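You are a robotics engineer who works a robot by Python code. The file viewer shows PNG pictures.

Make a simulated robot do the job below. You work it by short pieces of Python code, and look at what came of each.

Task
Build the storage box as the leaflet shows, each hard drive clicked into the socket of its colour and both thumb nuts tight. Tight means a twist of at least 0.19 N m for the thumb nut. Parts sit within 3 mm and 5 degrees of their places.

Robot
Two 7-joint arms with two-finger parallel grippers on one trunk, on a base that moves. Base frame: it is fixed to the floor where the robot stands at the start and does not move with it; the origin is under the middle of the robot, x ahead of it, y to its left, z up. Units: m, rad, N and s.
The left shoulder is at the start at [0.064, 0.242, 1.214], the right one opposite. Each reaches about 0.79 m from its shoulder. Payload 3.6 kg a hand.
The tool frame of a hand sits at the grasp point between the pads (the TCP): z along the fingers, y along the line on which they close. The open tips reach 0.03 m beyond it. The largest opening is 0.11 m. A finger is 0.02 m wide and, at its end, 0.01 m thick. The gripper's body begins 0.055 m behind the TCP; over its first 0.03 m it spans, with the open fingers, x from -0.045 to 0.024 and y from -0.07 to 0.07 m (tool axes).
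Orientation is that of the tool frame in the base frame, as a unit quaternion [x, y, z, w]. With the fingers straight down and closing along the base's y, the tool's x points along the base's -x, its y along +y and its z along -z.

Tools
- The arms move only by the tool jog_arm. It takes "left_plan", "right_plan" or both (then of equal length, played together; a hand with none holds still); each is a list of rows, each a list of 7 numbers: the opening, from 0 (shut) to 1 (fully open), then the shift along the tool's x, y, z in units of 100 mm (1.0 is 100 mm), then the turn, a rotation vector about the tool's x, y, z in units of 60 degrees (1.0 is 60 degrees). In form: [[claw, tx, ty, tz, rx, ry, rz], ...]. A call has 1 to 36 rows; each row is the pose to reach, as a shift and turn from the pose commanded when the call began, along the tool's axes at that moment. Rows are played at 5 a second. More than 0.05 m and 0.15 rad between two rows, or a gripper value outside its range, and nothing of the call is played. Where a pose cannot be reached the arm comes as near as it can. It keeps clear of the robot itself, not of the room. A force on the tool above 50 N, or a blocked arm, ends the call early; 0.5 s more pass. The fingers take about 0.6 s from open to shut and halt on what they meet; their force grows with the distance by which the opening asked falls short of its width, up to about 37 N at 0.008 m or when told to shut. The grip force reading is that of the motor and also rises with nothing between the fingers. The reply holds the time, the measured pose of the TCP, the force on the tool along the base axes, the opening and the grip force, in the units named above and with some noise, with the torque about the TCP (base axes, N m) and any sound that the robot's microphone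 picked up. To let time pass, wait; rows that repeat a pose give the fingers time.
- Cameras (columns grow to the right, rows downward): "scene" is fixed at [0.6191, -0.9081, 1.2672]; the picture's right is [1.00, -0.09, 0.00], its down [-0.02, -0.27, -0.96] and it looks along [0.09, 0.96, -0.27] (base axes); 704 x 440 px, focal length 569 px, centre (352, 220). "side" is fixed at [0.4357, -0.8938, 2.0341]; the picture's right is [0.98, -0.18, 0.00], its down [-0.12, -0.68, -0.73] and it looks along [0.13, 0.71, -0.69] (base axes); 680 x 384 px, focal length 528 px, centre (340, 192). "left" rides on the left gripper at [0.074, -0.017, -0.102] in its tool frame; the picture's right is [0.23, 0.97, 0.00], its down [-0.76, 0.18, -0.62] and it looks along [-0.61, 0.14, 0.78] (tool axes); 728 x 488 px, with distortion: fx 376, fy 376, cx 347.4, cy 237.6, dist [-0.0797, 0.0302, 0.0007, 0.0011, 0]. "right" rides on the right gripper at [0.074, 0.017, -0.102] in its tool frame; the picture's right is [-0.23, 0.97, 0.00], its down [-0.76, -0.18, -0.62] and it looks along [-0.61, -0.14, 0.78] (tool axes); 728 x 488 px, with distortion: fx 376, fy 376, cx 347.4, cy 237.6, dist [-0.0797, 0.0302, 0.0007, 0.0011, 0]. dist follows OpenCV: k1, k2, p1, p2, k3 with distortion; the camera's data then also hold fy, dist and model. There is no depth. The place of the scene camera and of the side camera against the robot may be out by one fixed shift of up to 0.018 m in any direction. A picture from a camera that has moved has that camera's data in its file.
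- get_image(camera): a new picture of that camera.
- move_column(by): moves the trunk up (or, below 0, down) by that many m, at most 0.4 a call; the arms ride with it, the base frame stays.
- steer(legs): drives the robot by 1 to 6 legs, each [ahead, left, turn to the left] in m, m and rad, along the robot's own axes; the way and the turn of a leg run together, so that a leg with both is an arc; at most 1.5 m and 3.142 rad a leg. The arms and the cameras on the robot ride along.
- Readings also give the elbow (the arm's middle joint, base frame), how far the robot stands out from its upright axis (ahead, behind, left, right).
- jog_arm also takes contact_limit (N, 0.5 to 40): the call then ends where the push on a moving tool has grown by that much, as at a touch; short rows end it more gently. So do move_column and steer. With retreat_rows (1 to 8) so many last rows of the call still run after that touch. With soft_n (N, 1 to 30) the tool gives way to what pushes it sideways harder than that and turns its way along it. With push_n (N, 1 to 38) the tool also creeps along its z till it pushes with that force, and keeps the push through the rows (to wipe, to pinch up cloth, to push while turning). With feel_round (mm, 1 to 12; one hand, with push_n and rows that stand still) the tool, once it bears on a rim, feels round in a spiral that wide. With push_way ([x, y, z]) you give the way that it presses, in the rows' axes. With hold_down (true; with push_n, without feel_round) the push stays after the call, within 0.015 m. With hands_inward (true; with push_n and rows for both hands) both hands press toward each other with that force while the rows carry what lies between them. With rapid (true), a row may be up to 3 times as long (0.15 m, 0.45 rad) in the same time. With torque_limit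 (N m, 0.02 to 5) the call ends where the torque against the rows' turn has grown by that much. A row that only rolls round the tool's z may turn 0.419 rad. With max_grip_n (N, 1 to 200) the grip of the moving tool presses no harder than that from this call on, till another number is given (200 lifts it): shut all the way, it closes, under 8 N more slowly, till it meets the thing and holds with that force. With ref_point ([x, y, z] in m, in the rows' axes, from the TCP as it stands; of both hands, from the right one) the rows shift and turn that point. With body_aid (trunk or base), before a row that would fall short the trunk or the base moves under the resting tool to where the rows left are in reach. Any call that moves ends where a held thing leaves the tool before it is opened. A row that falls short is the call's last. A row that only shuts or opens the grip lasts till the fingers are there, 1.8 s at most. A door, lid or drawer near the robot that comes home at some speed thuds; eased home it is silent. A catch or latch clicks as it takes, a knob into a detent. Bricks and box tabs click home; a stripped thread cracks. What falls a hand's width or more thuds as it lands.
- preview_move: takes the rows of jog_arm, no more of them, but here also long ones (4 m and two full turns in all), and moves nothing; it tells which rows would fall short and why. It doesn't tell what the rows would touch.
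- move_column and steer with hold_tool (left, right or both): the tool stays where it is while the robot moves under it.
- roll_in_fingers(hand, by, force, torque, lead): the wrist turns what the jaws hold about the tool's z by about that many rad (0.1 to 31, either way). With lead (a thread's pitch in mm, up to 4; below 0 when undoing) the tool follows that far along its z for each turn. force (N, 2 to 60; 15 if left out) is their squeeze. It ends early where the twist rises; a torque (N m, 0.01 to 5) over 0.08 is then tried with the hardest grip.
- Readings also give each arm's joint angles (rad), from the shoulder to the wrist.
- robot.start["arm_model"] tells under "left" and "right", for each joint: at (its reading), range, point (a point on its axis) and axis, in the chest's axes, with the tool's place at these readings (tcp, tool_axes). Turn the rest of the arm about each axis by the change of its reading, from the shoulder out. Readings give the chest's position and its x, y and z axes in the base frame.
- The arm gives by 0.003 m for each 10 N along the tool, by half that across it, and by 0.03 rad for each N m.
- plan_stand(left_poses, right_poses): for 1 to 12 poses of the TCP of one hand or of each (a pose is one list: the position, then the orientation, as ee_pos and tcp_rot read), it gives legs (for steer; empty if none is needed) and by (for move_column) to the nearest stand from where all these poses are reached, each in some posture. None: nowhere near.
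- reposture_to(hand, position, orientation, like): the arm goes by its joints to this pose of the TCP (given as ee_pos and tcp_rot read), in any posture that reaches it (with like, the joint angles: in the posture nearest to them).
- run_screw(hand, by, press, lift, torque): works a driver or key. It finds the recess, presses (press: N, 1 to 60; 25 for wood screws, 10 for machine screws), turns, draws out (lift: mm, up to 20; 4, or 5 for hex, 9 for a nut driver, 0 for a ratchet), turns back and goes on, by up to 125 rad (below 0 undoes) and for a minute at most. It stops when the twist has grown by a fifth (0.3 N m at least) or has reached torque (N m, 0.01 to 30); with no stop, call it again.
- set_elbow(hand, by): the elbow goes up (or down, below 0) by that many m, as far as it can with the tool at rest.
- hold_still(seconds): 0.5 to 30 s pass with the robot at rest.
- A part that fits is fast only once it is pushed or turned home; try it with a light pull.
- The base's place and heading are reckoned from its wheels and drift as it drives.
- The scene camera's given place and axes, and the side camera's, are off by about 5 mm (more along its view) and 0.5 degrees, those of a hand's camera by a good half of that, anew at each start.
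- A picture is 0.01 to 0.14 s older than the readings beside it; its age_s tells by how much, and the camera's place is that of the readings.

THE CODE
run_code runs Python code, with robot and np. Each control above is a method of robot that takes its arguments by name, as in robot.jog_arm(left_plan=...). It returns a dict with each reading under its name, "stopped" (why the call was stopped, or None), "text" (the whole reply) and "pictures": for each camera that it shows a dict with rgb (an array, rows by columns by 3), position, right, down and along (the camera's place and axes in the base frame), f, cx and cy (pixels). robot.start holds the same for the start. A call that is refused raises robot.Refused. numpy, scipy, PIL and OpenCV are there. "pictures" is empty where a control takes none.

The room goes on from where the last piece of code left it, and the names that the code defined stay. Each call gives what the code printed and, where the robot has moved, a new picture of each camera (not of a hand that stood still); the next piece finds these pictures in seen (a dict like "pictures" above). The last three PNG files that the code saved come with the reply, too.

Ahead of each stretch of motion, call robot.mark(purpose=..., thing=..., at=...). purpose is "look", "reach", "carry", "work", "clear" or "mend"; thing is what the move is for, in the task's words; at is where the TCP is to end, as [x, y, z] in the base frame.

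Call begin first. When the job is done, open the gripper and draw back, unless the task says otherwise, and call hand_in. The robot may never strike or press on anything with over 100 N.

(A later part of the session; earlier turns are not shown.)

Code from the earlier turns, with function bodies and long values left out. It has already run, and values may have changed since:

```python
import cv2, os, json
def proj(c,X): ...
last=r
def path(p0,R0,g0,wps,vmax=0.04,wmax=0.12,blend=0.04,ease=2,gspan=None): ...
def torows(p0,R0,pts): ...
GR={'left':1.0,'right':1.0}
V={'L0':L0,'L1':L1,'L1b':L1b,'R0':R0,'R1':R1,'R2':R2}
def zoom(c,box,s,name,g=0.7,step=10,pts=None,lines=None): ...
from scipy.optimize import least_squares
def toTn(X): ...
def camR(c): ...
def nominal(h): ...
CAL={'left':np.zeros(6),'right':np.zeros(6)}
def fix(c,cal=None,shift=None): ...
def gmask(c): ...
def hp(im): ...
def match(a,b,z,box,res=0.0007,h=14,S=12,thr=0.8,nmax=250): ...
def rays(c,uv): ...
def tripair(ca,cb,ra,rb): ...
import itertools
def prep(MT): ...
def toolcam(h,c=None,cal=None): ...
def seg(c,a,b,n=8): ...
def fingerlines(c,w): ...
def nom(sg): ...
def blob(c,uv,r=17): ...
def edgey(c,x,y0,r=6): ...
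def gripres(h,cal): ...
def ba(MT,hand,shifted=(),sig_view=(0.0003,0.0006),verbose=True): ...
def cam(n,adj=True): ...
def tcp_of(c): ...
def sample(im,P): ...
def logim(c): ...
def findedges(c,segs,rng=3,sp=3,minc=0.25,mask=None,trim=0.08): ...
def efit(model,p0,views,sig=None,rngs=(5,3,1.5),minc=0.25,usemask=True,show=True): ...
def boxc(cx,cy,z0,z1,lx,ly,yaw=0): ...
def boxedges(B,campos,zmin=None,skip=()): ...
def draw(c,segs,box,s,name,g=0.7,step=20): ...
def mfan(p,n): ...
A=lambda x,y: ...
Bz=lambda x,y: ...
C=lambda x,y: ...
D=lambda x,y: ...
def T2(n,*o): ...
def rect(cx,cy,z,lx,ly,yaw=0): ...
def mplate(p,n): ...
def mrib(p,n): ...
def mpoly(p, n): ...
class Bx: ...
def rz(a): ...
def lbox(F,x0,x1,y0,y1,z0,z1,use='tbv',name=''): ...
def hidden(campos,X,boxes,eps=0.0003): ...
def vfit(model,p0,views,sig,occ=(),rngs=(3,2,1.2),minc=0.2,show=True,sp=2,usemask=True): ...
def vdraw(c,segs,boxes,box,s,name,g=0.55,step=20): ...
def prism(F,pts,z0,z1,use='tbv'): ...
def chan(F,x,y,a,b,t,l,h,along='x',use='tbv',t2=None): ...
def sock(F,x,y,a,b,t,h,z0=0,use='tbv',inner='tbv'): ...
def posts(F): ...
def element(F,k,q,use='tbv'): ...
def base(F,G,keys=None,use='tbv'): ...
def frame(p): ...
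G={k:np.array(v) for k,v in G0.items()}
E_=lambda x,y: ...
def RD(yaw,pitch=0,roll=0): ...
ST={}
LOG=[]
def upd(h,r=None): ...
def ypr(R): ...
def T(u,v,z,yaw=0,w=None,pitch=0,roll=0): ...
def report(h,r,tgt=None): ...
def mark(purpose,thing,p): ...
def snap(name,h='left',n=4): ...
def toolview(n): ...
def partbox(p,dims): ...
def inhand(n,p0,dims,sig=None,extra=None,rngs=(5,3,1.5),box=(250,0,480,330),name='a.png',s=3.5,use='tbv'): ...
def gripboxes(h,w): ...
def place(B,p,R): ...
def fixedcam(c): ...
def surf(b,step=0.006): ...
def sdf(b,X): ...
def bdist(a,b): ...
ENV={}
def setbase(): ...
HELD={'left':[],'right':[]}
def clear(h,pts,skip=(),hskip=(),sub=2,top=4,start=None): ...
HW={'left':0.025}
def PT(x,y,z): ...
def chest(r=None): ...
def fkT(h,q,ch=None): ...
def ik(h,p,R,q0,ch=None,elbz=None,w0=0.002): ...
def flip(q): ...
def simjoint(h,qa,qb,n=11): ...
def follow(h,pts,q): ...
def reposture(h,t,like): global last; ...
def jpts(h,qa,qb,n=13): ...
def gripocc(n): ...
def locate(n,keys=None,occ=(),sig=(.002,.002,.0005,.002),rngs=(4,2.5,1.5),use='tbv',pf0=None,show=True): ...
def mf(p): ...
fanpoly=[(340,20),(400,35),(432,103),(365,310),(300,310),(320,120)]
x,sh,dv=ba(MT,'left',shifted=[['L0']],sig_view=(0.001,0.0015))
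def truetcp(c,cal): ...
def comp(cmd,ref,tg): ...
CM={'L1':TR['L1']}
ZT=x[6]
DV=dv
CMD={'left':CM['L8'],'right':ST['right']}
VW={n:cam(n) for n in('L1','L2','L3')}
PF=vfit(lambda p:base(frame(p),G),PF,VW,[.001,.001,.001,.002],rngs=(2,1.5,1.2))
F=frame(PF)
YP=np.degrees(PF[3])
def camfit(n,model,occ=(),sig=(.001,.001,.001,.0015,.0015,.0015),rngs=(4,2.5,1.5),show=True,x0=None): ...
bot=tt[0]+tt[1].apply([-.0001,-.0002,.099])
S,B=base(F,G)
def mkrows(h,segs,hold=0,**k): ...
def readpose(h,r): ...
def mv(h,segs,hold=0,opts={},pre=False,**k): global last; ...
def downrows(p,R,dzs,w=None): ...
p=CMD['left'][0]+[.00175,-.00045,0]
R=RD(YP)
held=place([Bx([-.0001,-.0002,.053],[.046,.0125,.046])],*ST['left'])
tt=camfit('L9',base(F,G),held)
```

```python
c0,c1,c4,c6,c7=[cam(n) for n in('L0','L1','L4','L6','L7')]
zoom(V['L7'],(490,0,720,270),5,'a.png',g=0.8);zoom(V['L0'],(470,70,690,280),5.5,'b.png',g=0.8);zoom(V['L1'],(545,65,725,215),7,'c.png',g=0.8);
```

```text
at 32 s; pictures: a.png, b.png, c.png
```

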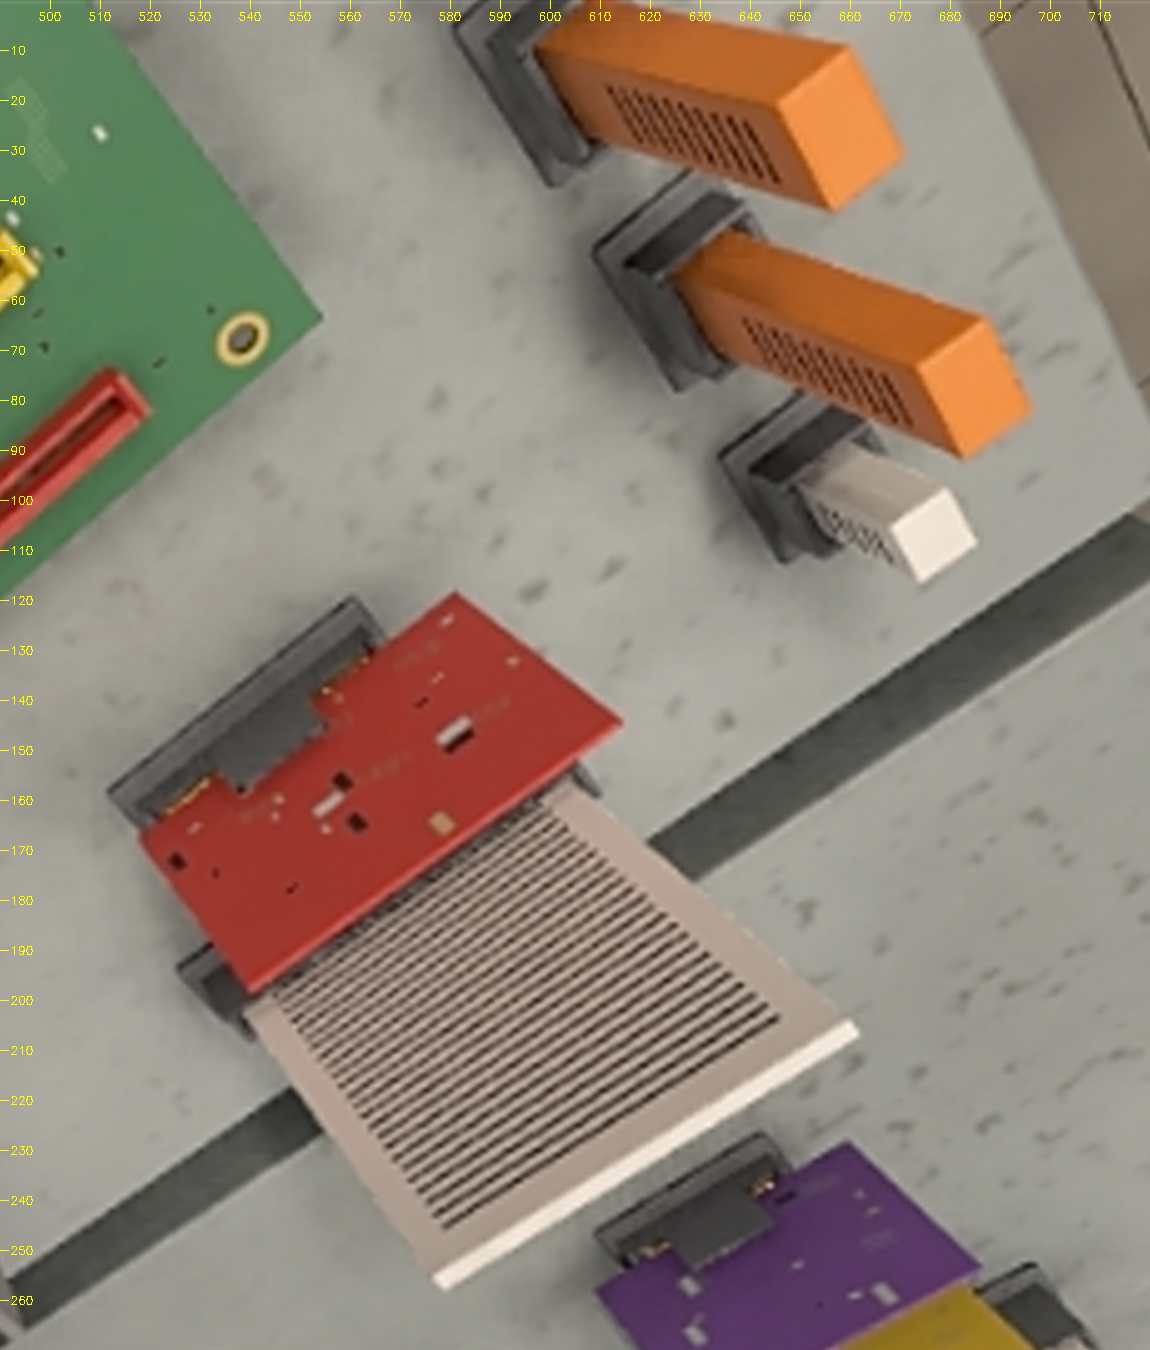

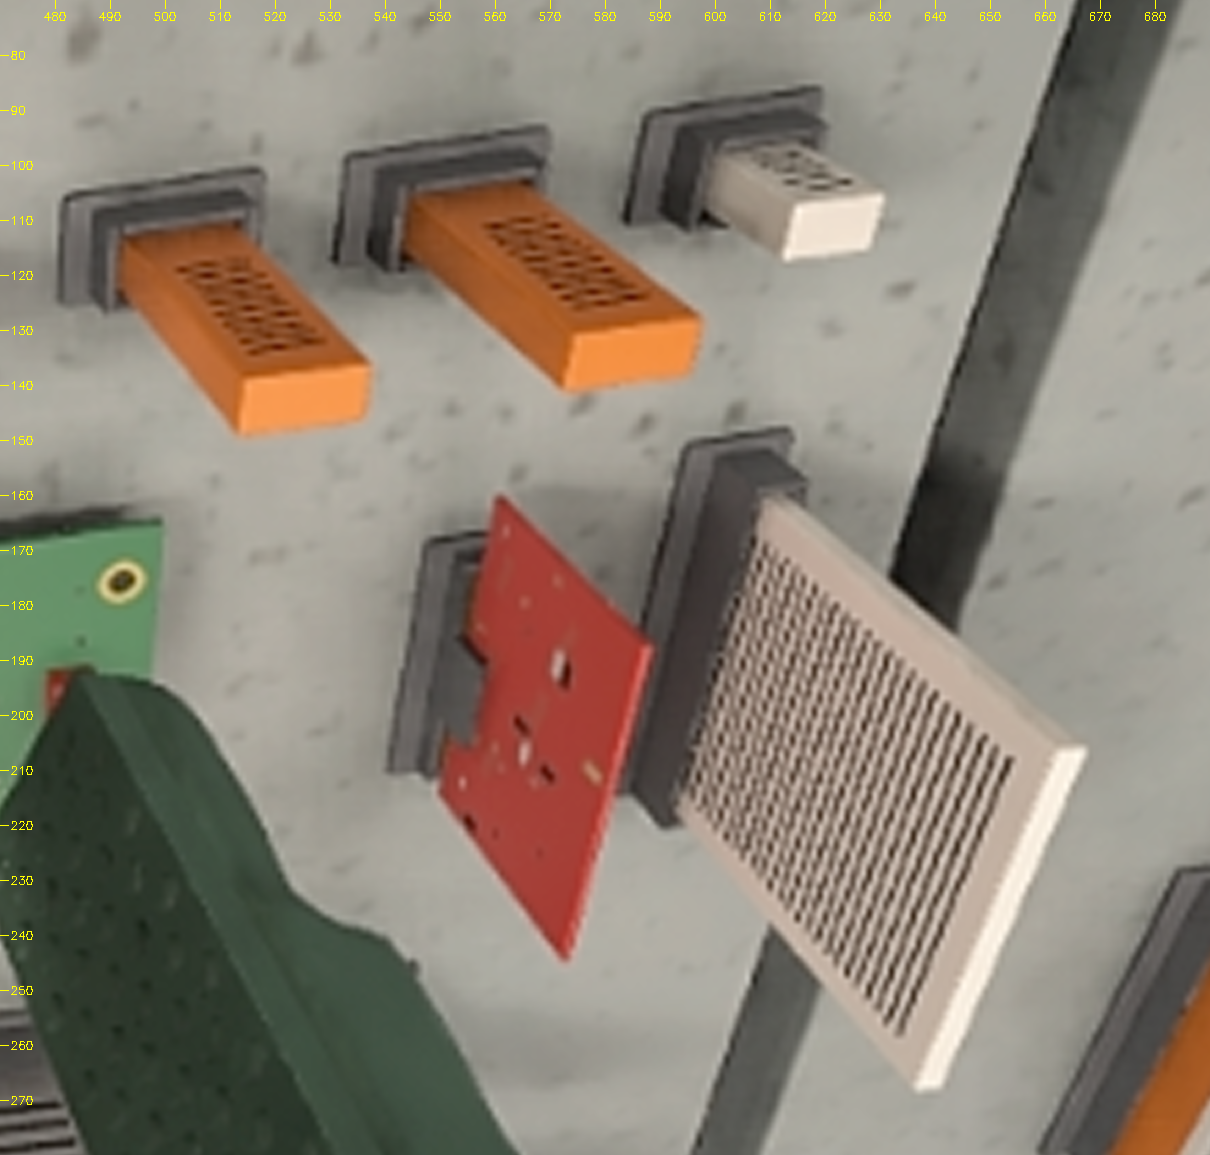

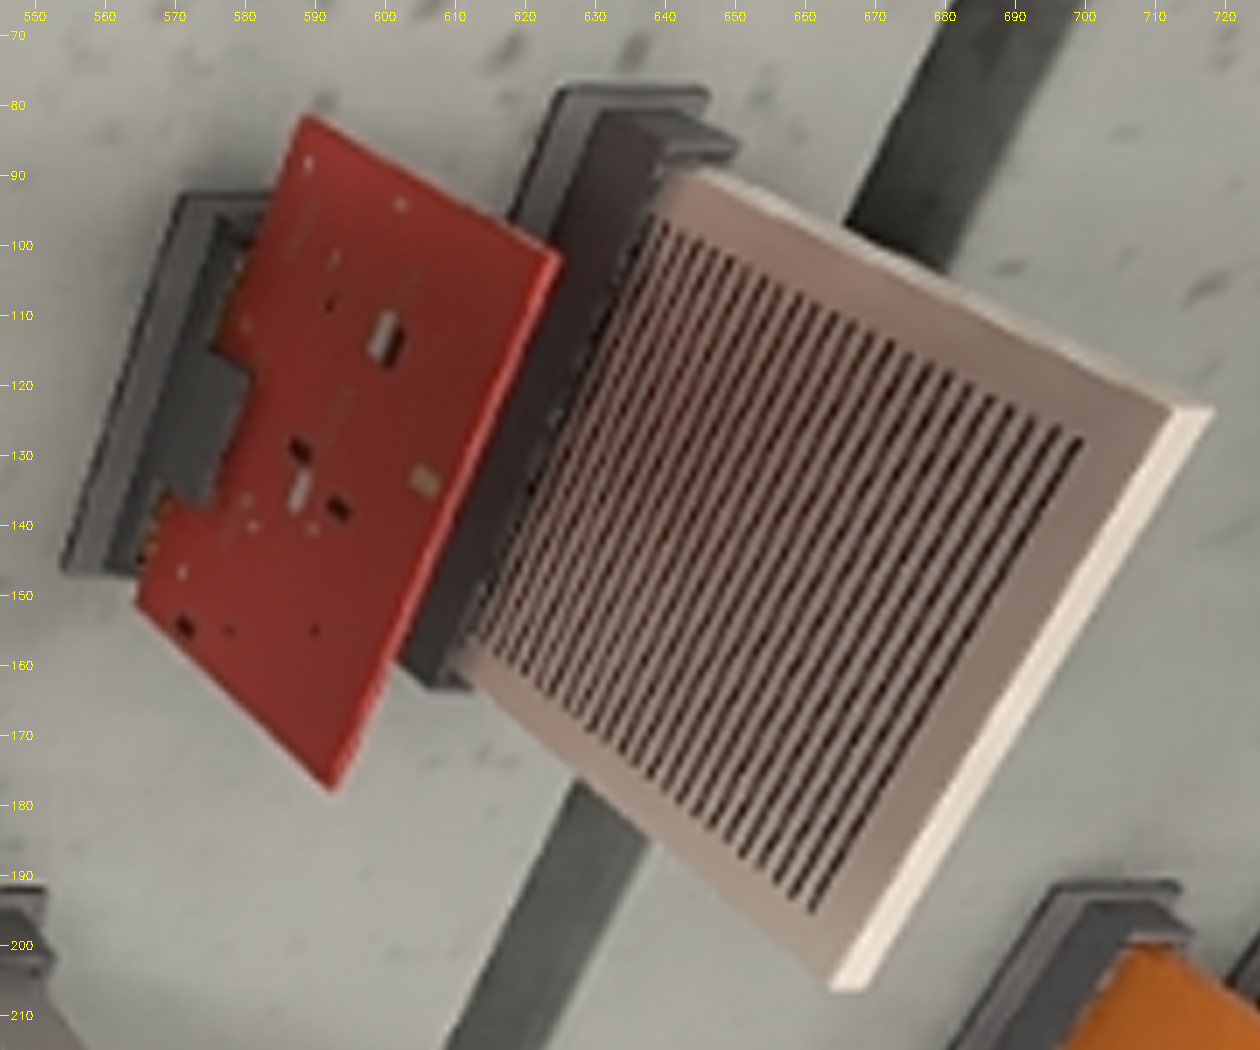

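```python
a7=lambda x,y:(490+x/5,y/5);b0=lambda x,y:(470+x/5.5,70+y/5.5);cc1=lambda x,y:(545+x/7,65+y/7)
T2('fil near -v',(c7,a7(848,1019)),(c0,b0(1060,751)),(c1,cc1(1176,407)))
T2('fil far +v',(c7,a7(443,1290)),(c0,b0(940,1089)),(c1,cc1(862,989)))
T2('red near top',(c7,a7(621,719)),(c0,b0(649,647)),(c1,cc1(557,256)))
T2('red far top',(c7,a7(252,992)),(c0,b0(566,960)),(c1,cc1(333,792)))
T2('red near bot',(c7,a7(456,591)),(c0,b0(499,495)),(c1,cc1(305,114)))
T2('red far bot',(c7,a7(139,838)),(c0,b0(439,793)),(c1,cc1(133,602)))
T2('white',(c7,a7(947,487)),(c0,b0(793,204)));T2('white',(c7,a7(921,582)),(c0,b0(872,251)))
T2('orA',(c7,a7(986,315)),(c0,b0(574,333)));T2('orA',(c7,a7(965,458)),(c0,b0(693,374)))
T2('orB',(c7,a7(850,45)),(c0,b0(243,379)));T2('orB',(c7,a7(835,211)),(c0,b0(366,419)))
zoom(V['L0'],(300,90,480,175),8,'a.png',g=0.7);zoom(V['L1'],(300,0,520,45),6.5,'b.png',g=0.7);zoom(V['L3'],(505,140,600,300),6,'c.png',g=0.6);
```

```text
fil near -v [0.5875 0.5346 0.9814] [array([0.1, 0.1]), array([-0.1, -0.1]), array([-0.1,  0.1])]
fil far +v [0.6768 0.5387 0.982 ] [array([-0., -0.]), array([-0.1, -0.1]), array([0.1, 0.1])]
red near top [0.582  0.4778 0.9372] [array([0.4, 0.5]), array([-0.3, -0.2]), array([-0.3, -0. ])]
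red far top [0.6674 0.4775 0.9372] [array([-0.2, -0.2]), array([0.1, 0.2]), array([ 0.2, -0.2])]
red near bot [0.5819 0.4769 0.8699] [array([0.1, 0.2]), array([-0.1, -0. ]), array([-0.1, -0.1])]
red far bot [0.6671 0.4758 0.8699] [array([-0.1, -0.1]), array([-0. ,  0.1]), array([ 0.2, -0.1])]
white [0.5063 0.5087 0.9016] [array([-0.2, -0.3]), array([0.3, 0.1])]
white [0.518  0.5257 0.9026] [array([0.2, 0.3]), array([-0.3, -0.1])]
orA [0.5057 0.4459 0.9435] [array([0. , 0.1]), array([-0.1, -0. ])]
orA [0.5172 0.4693 0.9437] [array([0.2, 0.3]), array([-0.4, -0.1])]
orB [0.5053 0.386  0.9436] [array([-0. , -0.1]), array([0.1, 0. ])]
orB [0.5168 0.4092 0.944 ] [array([0.1, 0.3]), array([-0.3, -0.1])]
at 32 s; pictures: a.png, b.png, c.png
```

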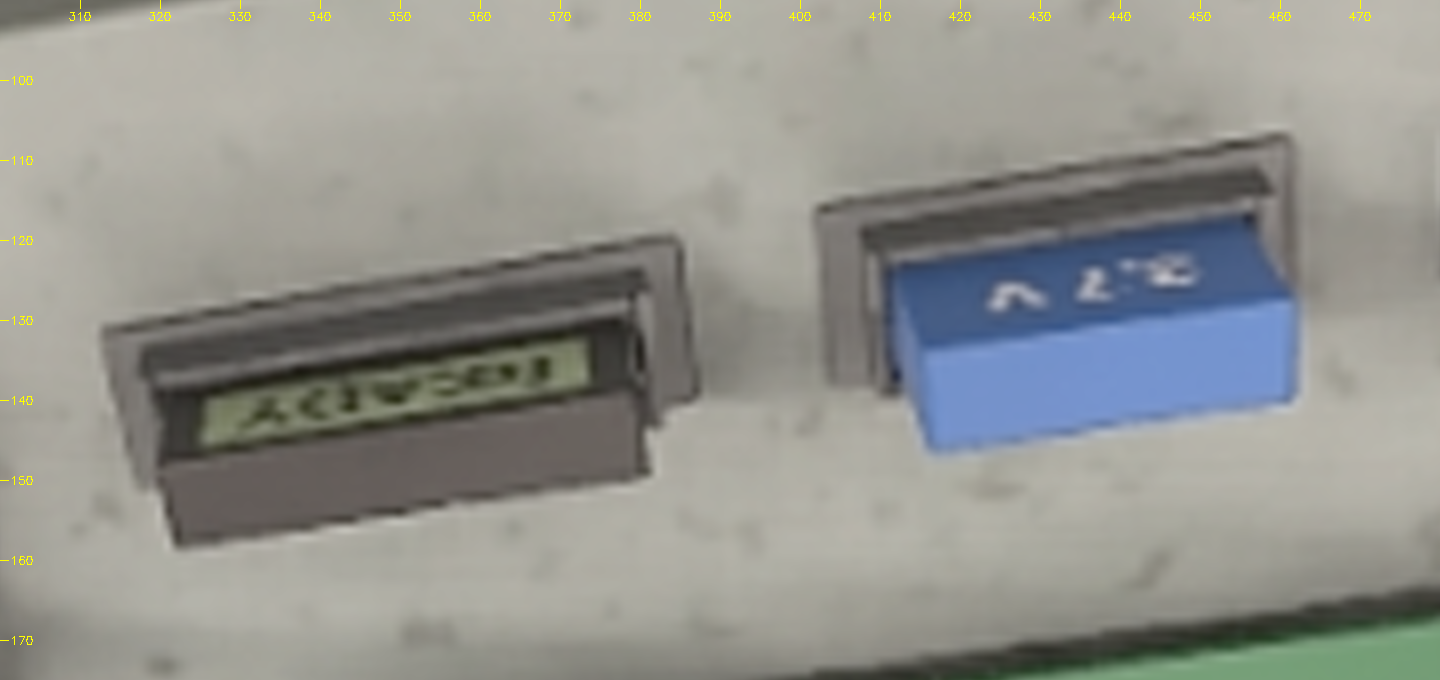

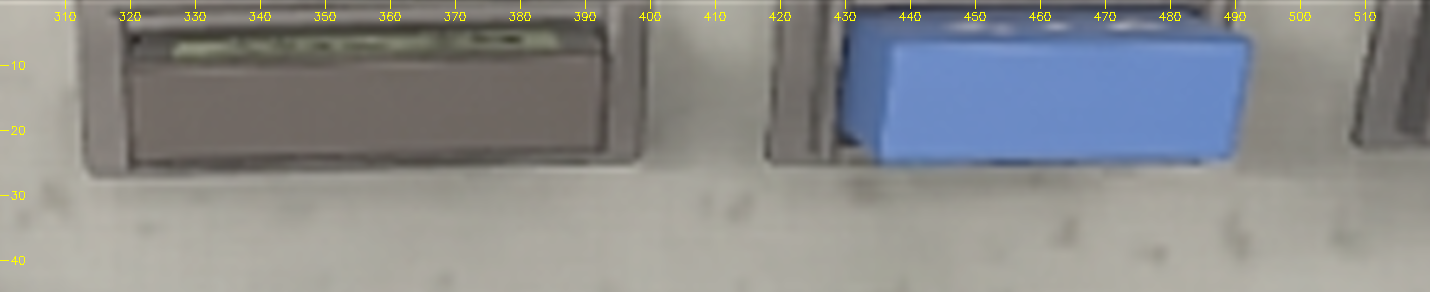

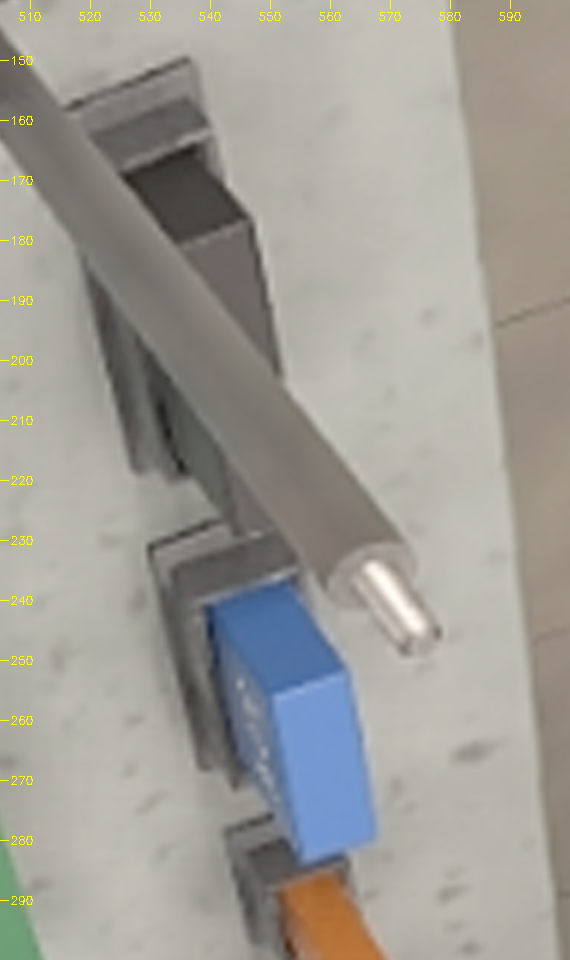

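```python
c3=cam('L3')
z0=lambda x,y:(300+x/8,90+y/8);z1=lambda x,y:(300+x/6.5,y/6.5);z3=lambda x,y:(505+x/6,140+y/6)
T2('disp',(c0,z0(160,459)),(c1,z1(130,64)),(c3,z3(251,219)));T2('disp',(c0,z0(650,473)),(c1,z1(602,152)))
T2('bat',(c0,z0(920,347)),(c1,z1(889,42)),(c3,z3(345,668)));T2('bat',(c0,z0(1296,401)),(c1,z1(1232,159)),(c3,z3(304,866)))
ZH=ZT+0.003
PARTS={'filter':[.632,.5366,.9817,.090,.005,-.008],'red':[.6247,.4773,.9372,.0855,.0016,-.008],'white':[.512,.517,.902,.012,.018,-.008],'orA':[.5115,.4576,.9436,.012,.024,-.008],'orB':[.511,.3976,.9436,.012,.024,-.008],'bat':[.5105,.3235,.902,.016,.052,-.008],'disp':[.5095,.2265,.896,.014,.068,-.008]}
def pbox(p,zb=None,use='tv'):
    zb=ZT+.018 if zb is None else zb
    return Bx([p[0],p[1],(p[2]+zb)/2],[p[3]/2,p[4]/2,(p[2]-zb)/2],rz(p[5]),use)
def mpart(p): b=pbox(p);return b.edges(),[b]
vs={'filter':'L0 L1 L6 L7','red':'L0 L1 L6 L7','white':'L0 L1 L6 L7','orA':'L0 L1 L6 L7 L4','orB':'L0 L1 L6 L7 L4','bat':'L0 L1 L3 L4','disp':'L0 L1 L2 L3'}
for k in PARTS:
    occ=[pbox(PARTS[j],ZT) for j in PARTS if j!=k]+ENV['posts']+ENV['wall1']
    print(k,end=' ');PARTS[k]=vfit(mpart,PARTS[k],{n:cam(n) for n in vs[k].split()},[.002,.002,.002,.001,.001 if k!='red' else 0,.01],occ=occ,rngs=(3,2,1.2))
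B=[pbox(p) for p in PARTS.values()];S=[e for b in B for e in b.edges()]
vdraw(c0,S,B,(300,70,690,280),3.8,'a.png',g=0.8);vdraw(c7,S,B,(490,0,720,270),4,'b.png',g=0.8);
```

```text
disp [0.5029 0.184  0.8968] [array([0.1, 0.3]), array([ 0.1, -0.3]), array([ 0. , -0.2])]
disp [0.5171 0.2524 0.8962] [array([-0.3, -0. ]), array([0.4, 0.1])]
bat [0.5029 0.2921 0.9004] [array([0.1, 0.3]), array([ 0.2, -0.1]), array([ 0.1, -0.3])]
bat [0.5186 0.3434 0.9022] [array([-0.1,  0.1]), array([ 0.2, -0. ]), array([ 0. , -0.1])]
filter fit [632.1  536.44 981.76  89.51   5.61  -3.88] 
  sd [0.06 0.11 0.11 0.1  0.08 1.63] n 454 mad px 0.21
red fit [624.82 477.49 938.03  85.91   1.6   -3.48] 
  sd [0.05 0.11 0.19 0.09 0.   2.09] n 422 mad px 0.35
white fit [512.13 517.23 901.83  11.5   17.53  -9.96] 
  sd [0.06 0.14 0.17 0.12 0.14 7.55] n 157 mad px 0.20
orA fit [511.68 457.44 943.88  11.33  23.22   0.11] 
  sd [0.03 0.05 0.08 0.06 0.1  3.08] n 469 mad px 0.28
orB fit [511.22 397.47 943.92  11.35  23.32  -6.22] 
  sd [0.03 0.05 0.08 0.06 0.08 3.01] n 458 mad px 0.27
bat fit [510.82 317.97 901.77  15.26  51.87 -13.42] 
  sd [0.04 0.1  0.09 0.09 0.2  2.93] n 217 mad px 0.25
disp fit [510.44 224.15 894.97  15.95  68.68  -9.54] 
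  sd [0.08 0.13 0.24 0.11 0.25 2.79] n 160 mad px 0.40
at 32 s; pictures: a.png, b.png
```

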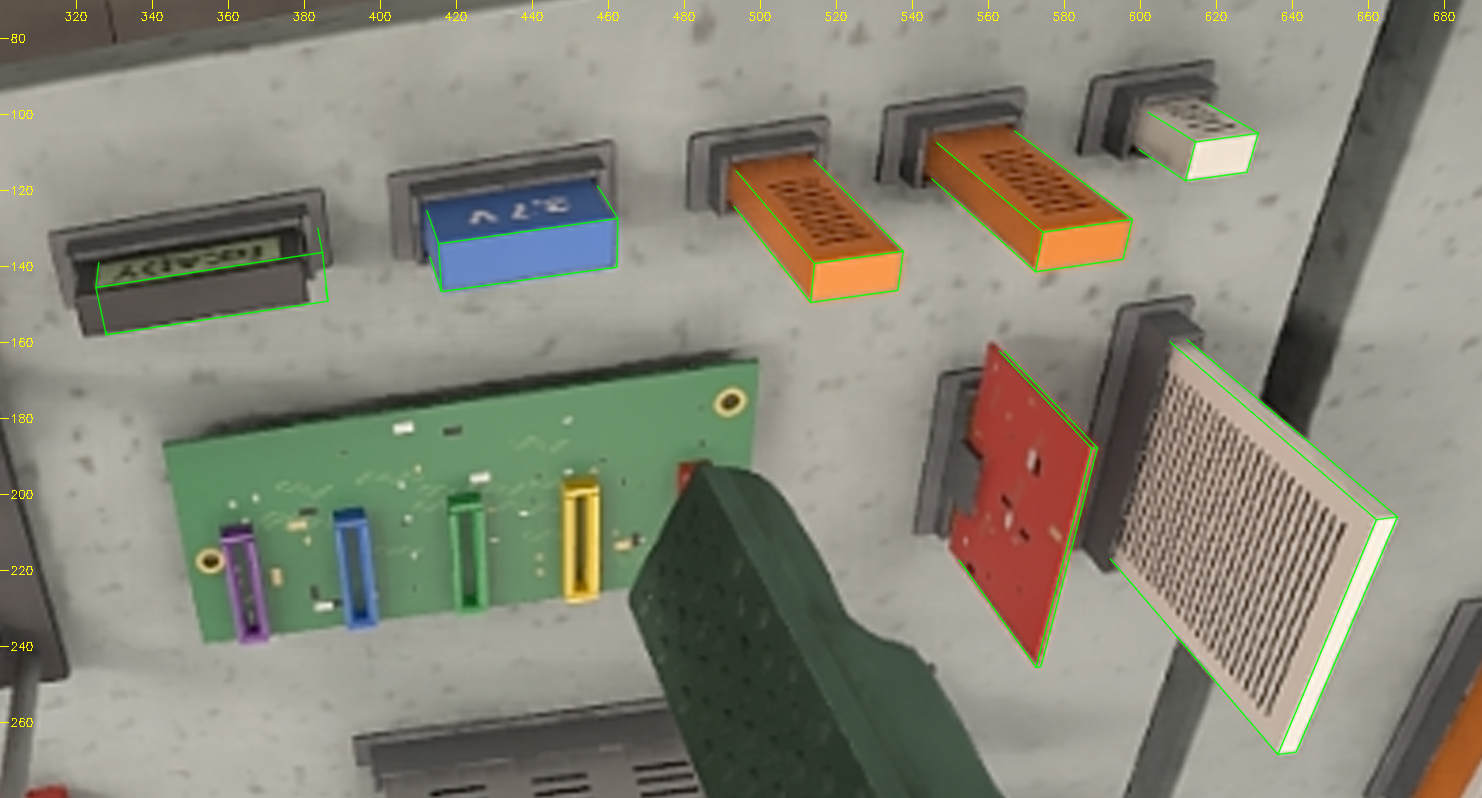

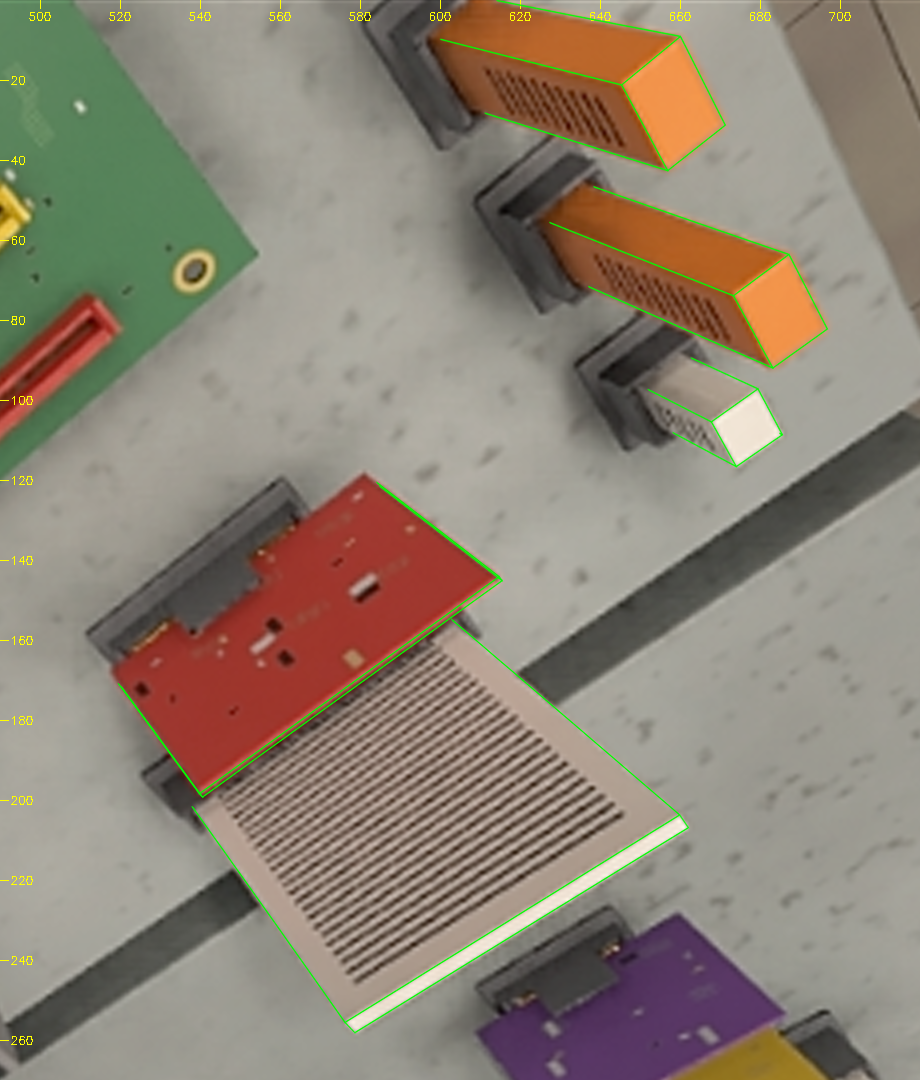

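```python
PARTS['disp']=vfit(mpart,[.510,.2182,.8965,.014,.068,-.008],{n:cam(n) for n in vs['disp'].split()},[.001,.001,.001,.001,.001,.005],occ=ENV['posts'],rngs=(1.5,1.2))
del ENV['front']
for k,p in PARTS.items(): ENV[k]=[pbox(p,ZT),Bx([p[0],p[1],ZT+.007],[p[3]/2+.004,p[4]/2+.004,.007],rz(p[5]))]
ENV['fan']=[lbox(F,.015-.046,.015+.046,-.143-.0125,-.143+.0125,0,.092)]
HELD['left']=[];HW['left']=0
pc=CMD['left'][0];pq=PARTS['filter'];tg=T(pq[0],pq[1],0.987,-0.35,0.022)
s1=[0.04,[T(pc[0],pc[1],1.02,YP,0.04)]]
s2=[[T(pc[0],pc[1],1.03,YP,0.04),T(.60,-.12,1.10,0,.035),T(.62,.2,1.12,0,.025),T(pq[0],.49,1.09,-0.35,.022),T(pq[0],pq[1],1.05,-0.35,.022),T(pq[0],pq[1],1.015,-0.35,.022)],([tg],dict(vmax=0.015,ease=1))]
rows,pts=mkrows('left',[0.04]+s2);clear('left',pts[1:],start=pts[0]);mv('left',[0.04]+s2,pre=True)
```

```text
fit [509.69 217.85 897.62  13.94  69.92  -5.57] 
  sd [0.07 0.1  0.17 0.11 0.19 2.38] n 207 mad px 0.42
clearance: [(('tip', 'fan'), np.float64(6.6), 1), (('finger', 'fan'), np.float64(8.1), 0), (('finger', 'filter'), np.float64(8.2), 26), (('tip', 'filter'), np.float64(8.2), 24)]
28 every row is in reach
at 32 s; pictures: scene, side
```

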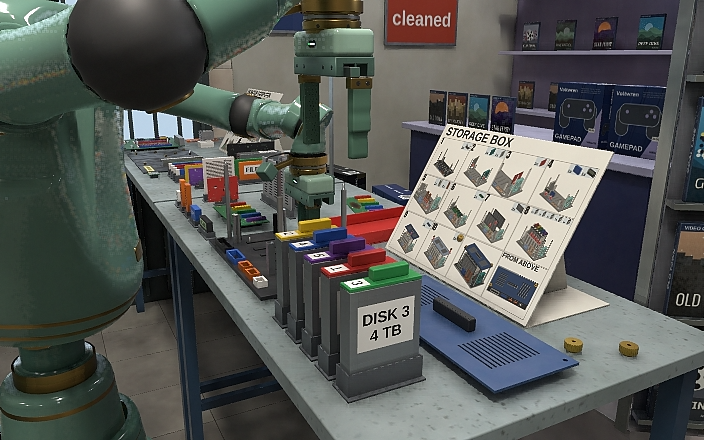

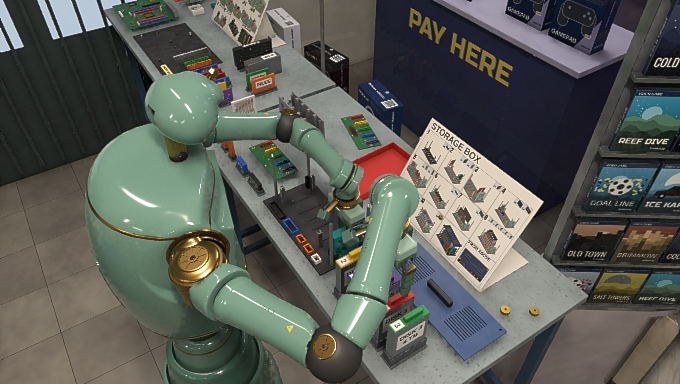

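```python
mark('clear','fan',[.60,-.125,1.085])
mv('left',[0.04,[T(pc[0],pc[1],1.03,YP,0.04),T(.60,-.125,1.085,0,.035)]])
snap('L10');print(toTn(last['left_elbow']))
s2=[[T(.62,.1,1.115,0,.025),T(pq[0],.49,1.09,-0.35,.022),T(pq[0],pq[1],1.05,-0.35,.022),T(pq[0],pq[1],1.015,-0.35,.022)],([tg],dict(vmax=0.015,ease=1))]
rows,pts=mkrows('left',s2)
if clear('left',pts)>0.004 and mv('left',s2,pre=True):
    mark('reach','filter',tg[0])
    mv('left',s2+[0.0],hold=1);snap('L11');print(last['left_joint angles'],toTn(last['left_elbow']))
zoom(V['L10'],(150,0,450,200),4.5,'a.png',g=0.55);
```

```text
t=35.0 left p=[ 600.5 -124.4 1085.4] ypr=[-0.09 -0.15  0.16] F=[ 0.8  0.2 -1. ] M=[-0.01  0.02  0.01] w=0.035 gf=0.1 stopped=None
   miss mm=[0.46 0.59 0.44] mrad=[-2.9 -2.5 -1.6] ee-cam=[-0.5 -0.6  0.6]
[0.5991 0.1627 1.2266]
clearance: [(('finger', 'filter'), np.float64(8.2), 22), (('tip', 'filter'), np.float64(8.2), 20), (('body', 'filter'), np.float64(60.2), 22)]
23 every row is in reach
t=40.7 left p=[631.5 535.7 987.3] ypr=[-0.49  0.23 -0.17] F=[1.4 0.2 0.1] M=[ 0.02  0.03 -0.02] w=0.0053 gf=36.8 stopped=None
   miss mm=[-0.58 -0.74  0.26] mrad=[ 3.   4.  -2.5] ee-cam=[-1.1 -1.5 -0.9]
   ['left_mean force: [-0.09, -0.28, 0.12]', 'right_mean force: [0.19, -0.28, -0.32]']
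[1.312, 1.689, -1.47, 1.218, 2.176, -1.602, 0.246] [0.365  0.4446 1.2392]
at 41 s; pictures: scene, left, side, a.png
```

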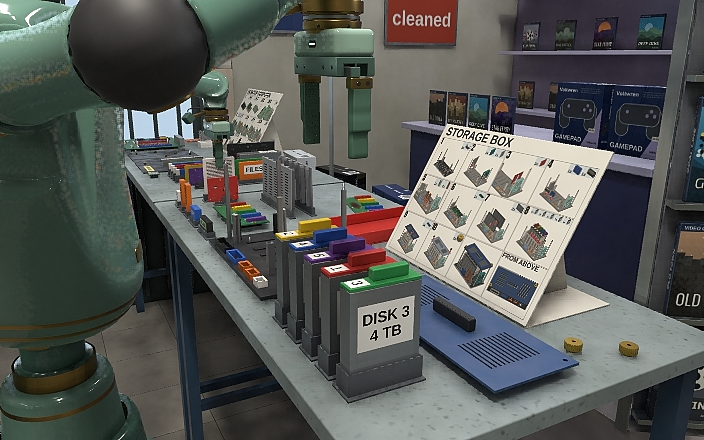

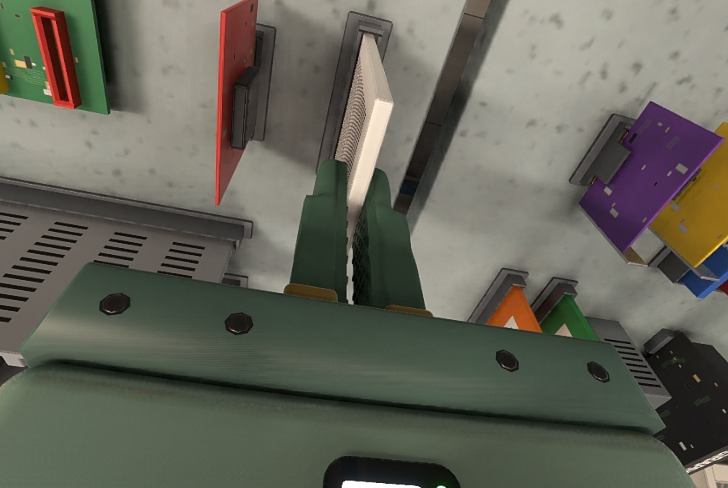

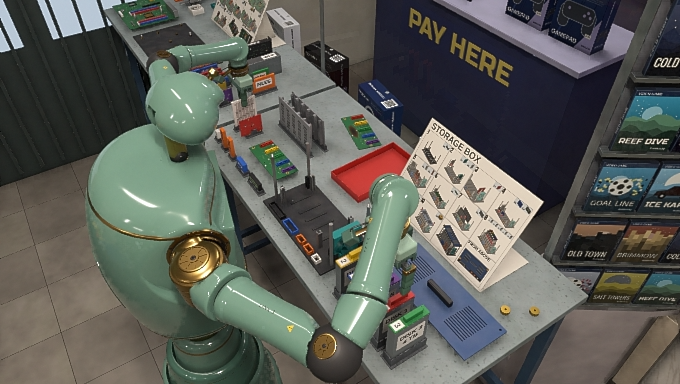

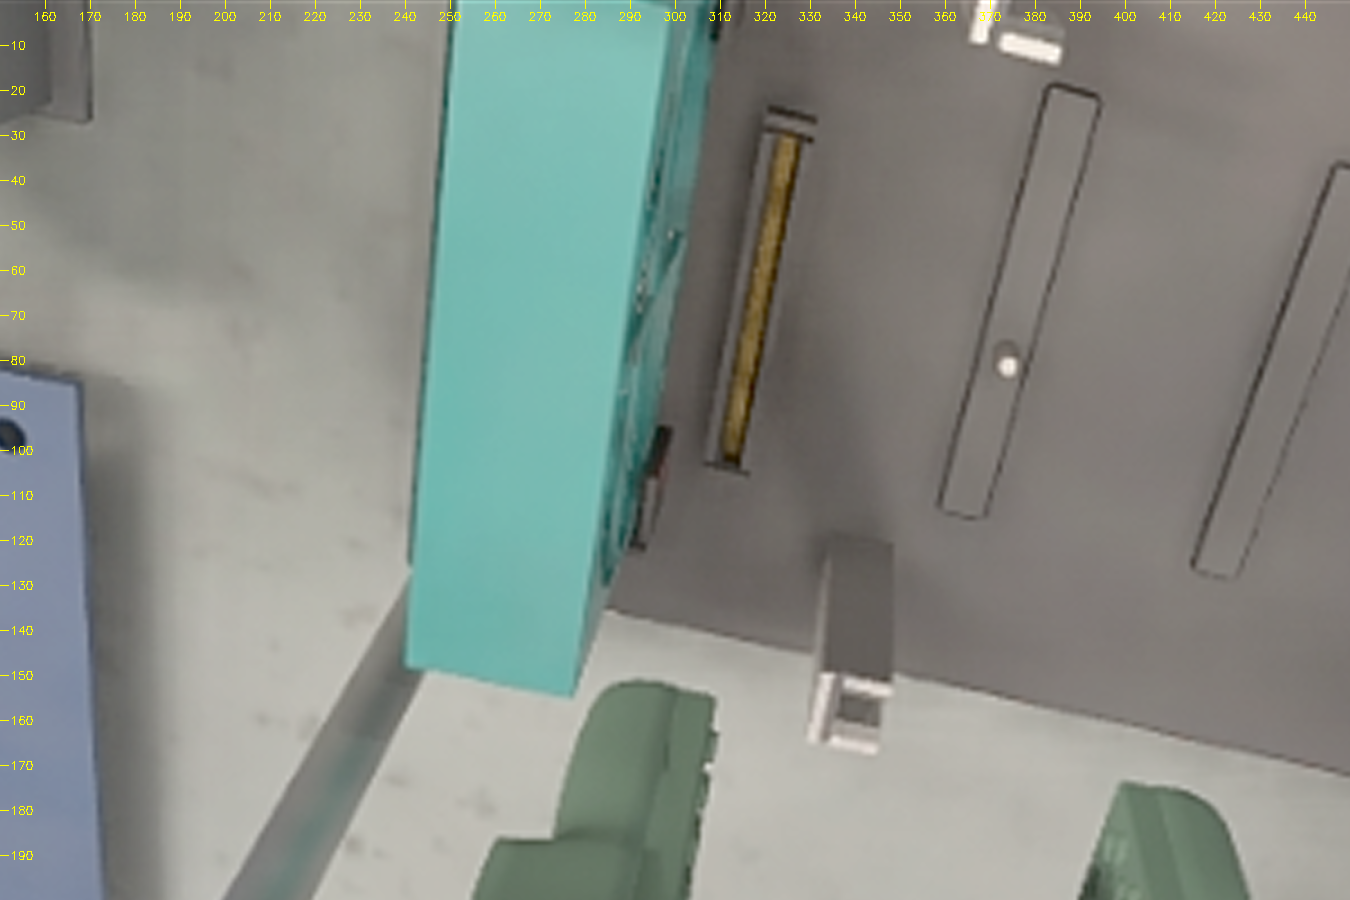

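```python
del ENV['filter'];HW['left']=0.006
HELD['left']=[Bx([0,0,.987-.9218],[.045,.003,.06],name='held')]
t2=PT(G['fil'][0],G['fil'][1],0.1252);print(t2);pc=CMD['left'][0]
segs=[([T(pc[0],pc[1],1.012,-0.35)],dict(vmax=0.015,ease=1)),[T(pc[0],pc[1],1.06,-0.35),T(.615,.48,1.10,YP),T(t2[0]+.001,.28,1.10,YP),T(t2[0],t2[1]+.01,1.09,YP),T(t2[0],t2[1],1.065,YP)],([T(t2[0],t2[1],1.052,YP)],dict(vmax=0.012,ease=1))]
rows,pts=mkrows('left',segs)
if clear('left',pts,skip=('table',))>0.004 and mv('left',segs,pre=True):
    mark('carry','filter',t2);mv('left',segs,hold=1);snap('L12');print(last['left_joint angles'],toTn(last['left_elbow']))
```

```text
[0.5992 0.1143 0.9953]
clearance: [(('held', 's_fil'), np.float64(9.2), 20), (('held', 'posts'), np.float64(9.9), 16), (('held', 's_wf'), np.float64(10.1), 19), (('held', 's_wb'), np.float64(10.4), 19)]
21 every row is in reach
t=45.5 left p=[ 600.8  113.5 1052.4] ypr=[-0.4   0.08 -0.13] F=[ 0.5 -0.   0. ] M=[-0.02 -0.    0.01] w=0.0053 gf=36.9 stopped=None
   miss mm=[ 1.64 -0.84  0.43] mrad=[2.3 1.5 1.2] ee-cam=[-0.6  0.6  0.9]
[1.227, 1.18, -1.04, 2.244, 2.29, -2.203, 2.046] [0.4883 0.3761 1.1927]
at 46 s; pictures: scene, left, side
```

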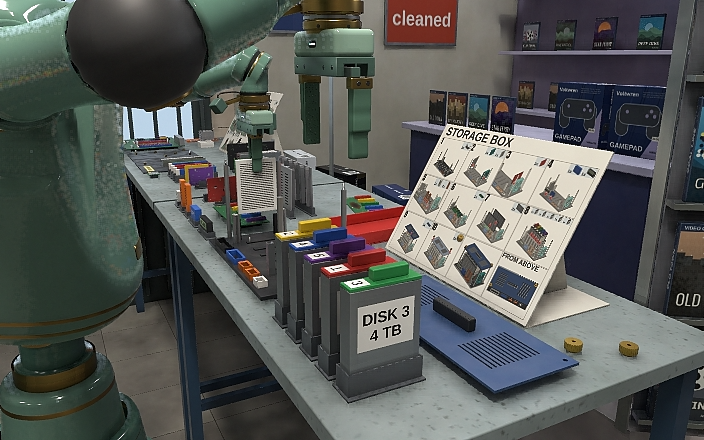

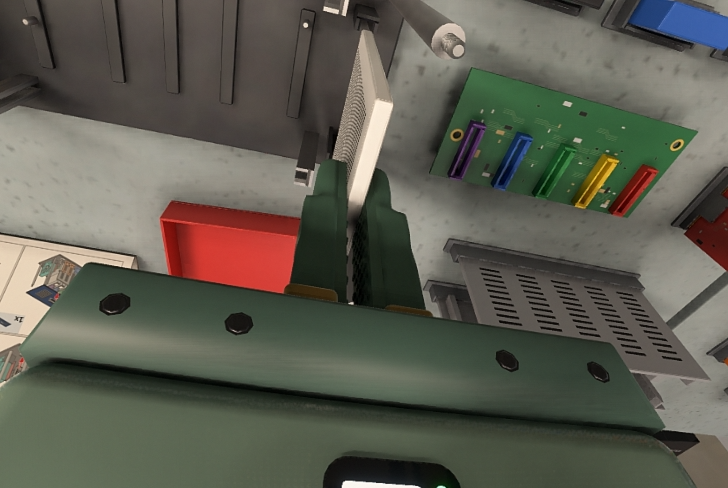

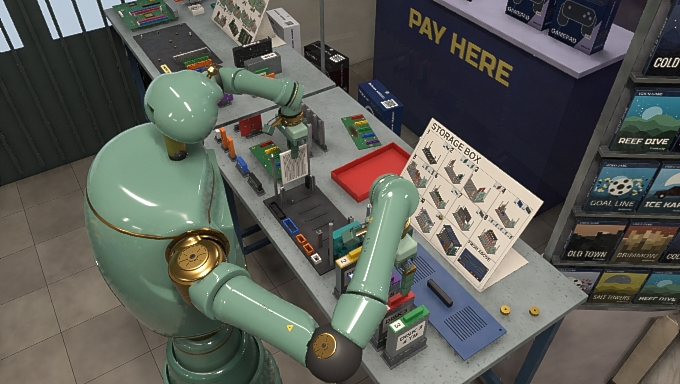

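```python
REF={'left':['L0','L1','L2','L3','L4','L7'],'right':[]}
def silh(n,boxes,pad=4):
    c=toolview(n);out=[]
    for b in boxes:
        P=proj(c,np.array([b.pt(k) for k in itertools.product((-1,1),repeat=3)]));P=np.concatenate([P+d for d in itertools.product((-pad,pad),repeat=2)])
        out.append(cv2.convexHull(P.astype(np.int32))[:,0].tolist())
    return out
PLANES=[(None,(0.45,0.98,-0.70,0.56),0.0007,0.8),(0.8715,(0.53,0.67,-0.14,0.12),0.0005,0.75),(0.878,(0.55,0.68,0.14,0.39),0.0005,0.8)]
def localize(n,model=None,occ=(),refs=None,sig=(.0008,.0008,.0008,.0015,.0015,.0015),rngs=(3,2,1.5),show=True):
    c=V[n];h=c['hand'];cal=CAL[h];sig=np.array(sig);PRs=[]
    for a in (REF[h] if refs is None else refs):
        ms=[]
        for z,box,res,thr in PLANES: ms+=match(a,n,z or ZT,box,res=res,S=8,thr=thr,nmax=150)
        if len(ms)>=3: PRs.append((cam(a),rays(V[a],[m[2] for m in ms]),rays(c,[m[3] for m in ms])))
    occ=list(occ)+gripocc(n);m=gmask(c);y=np.zeros(6);X=None;sel=None
    rob=lambda r:np.sign(r)*np.sqrt(np.log1p(r*r))
    def res(y):
        cc=fix(c,cal+y*sig);R=[y]
        for j,(ca,ra,rb) in enumerate(PRs):
            Xp,e,dd=tripair(ca,cc,ra,rb);w=min(1,np.sqrt(25/len(e)));R.append(w*rob(e/dd*376/0.25))
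            if sel is not None:
                bl=np.linalg.norm(ca['position']-cc['position']);R.append((w*rob((Xp[:,2]-ZT)/(dd*dd/1.41/bl)*376/0.3))[sel[j]])
        if X is not None: R.append(min(1,np.sqrt(120/len(X)))*rob(((proj(cc,X)-P)*N).sum(1)/0.4))
        return np.concatenate(R)
    if PRs: y=least_squares(res,y,loss='linear').x
    for rng in rngs:
        cc=fix(c,cal+y*sig);sel=[np.abs(tripair(ca,cc,ra,rb)[0][:,2]-ZT)<0.0015 for ca,ra,rb in PRs]
        if model is not None:
            S=np.array(model[0]);E=findedges(cc,S,rng,sp=3,minc=0.2,mask=m)
            if len(E)>5:
                i=np.array([e[0] for e in E]);t=np.array([e[1] for e in E]);X=S[i,0]+t[:,None]*(S[i,1]-S[i,0]);P=np.array([e[2] for e in E]);N=np.array([e[3] for e in E])
                ok=~(hidden(cc['position'],X,model[1])|hidden(cc['position'],X,occ,-0.001));X,P,N=X[ok],P[ok],N[ok]
                if len(X)<5: X=None
        y=least_squares(res,y).x
    DV[n]=y*sig;tt=truetcp(cam(n),cal)
    if show:
        r=None if X is None else ((proj(cam(n),X)-P)*N).sum(1)
        print(n,'adj',np.round(y*sig*1e3,2),'matches',[len(p[1]) for p in PRs],'edges',None if X is None else (len(X),round(1.48*np.median(abs(r)),2)))
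        print('  true tcp',np.round(tt[0]*1e3,2),ypr(tt[1]).round(2),'true-cmd',np.round((tt[0]-CMD[h][0])*1e3,2),np.round((tt[1]*CMD[h][1].inv()).as_rotvec()*1e3,1))
    return tt
def envboxes(*ks): return [b for k in ks if k in ENV for b in ENV[k]]
V['L12']['extra']=silh('L12',HELD['left'])
tt=localize('L12',base(F,G),place(HELD['left'],*ST['left'])+envboxes('fan'))
ih=inhand('L12',[0,0,.0652,0,0,0],[.0896,.0057,.12],sig=[.002,.0005,.0005,.01,.02,.01],box=(320,0,420,220),s=6,rngs=(3,2,1.2))
hb=place([partbox(ih,[.0896,.0057,.12])],*tt);S,B=base(F,G)
vdraw(cam('L12'),S+hb[0].edges(),B+hb,(280,0,420,190),7,'b.png',g=0.55)
for sx in(1,-1):
    q=hb[0].pt((sx,0,1));print('bottom corner in plate frame',np.round(F[1].T@(q-F[0])*1e3,2))
print(G['fil']*1e3)
```

```text
L12 adj [0.1  0.17 0.37 0.59 1.37 1.34] matches [36, 69, 49, 36, 45, 39] edges (209, np.float64(0.34))
  true tcp [ 601.03  113.81 1052.2 ] [-0.41  0.14 -0.23] true-cmd [ 1.87 -0.5   0.2 ] [4.  2.4 1. ]
fit [-2.28  0.99 71.63  7.38  4.47  5.17] 
  sd [0.3  0.17 1.45 1.16 2.11 1.6 ] n 103 mad px 0.18
bottom corner in plate frame [-26.24 147.41  50.81]
bottom corner in plate frame [ 63.35 147.04  50.19]
[ 14.9923 146.6375  45.729    3.4695   2.7394   6.4619  47.5893]
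at 46 s; pictures: a.png, b.png
```

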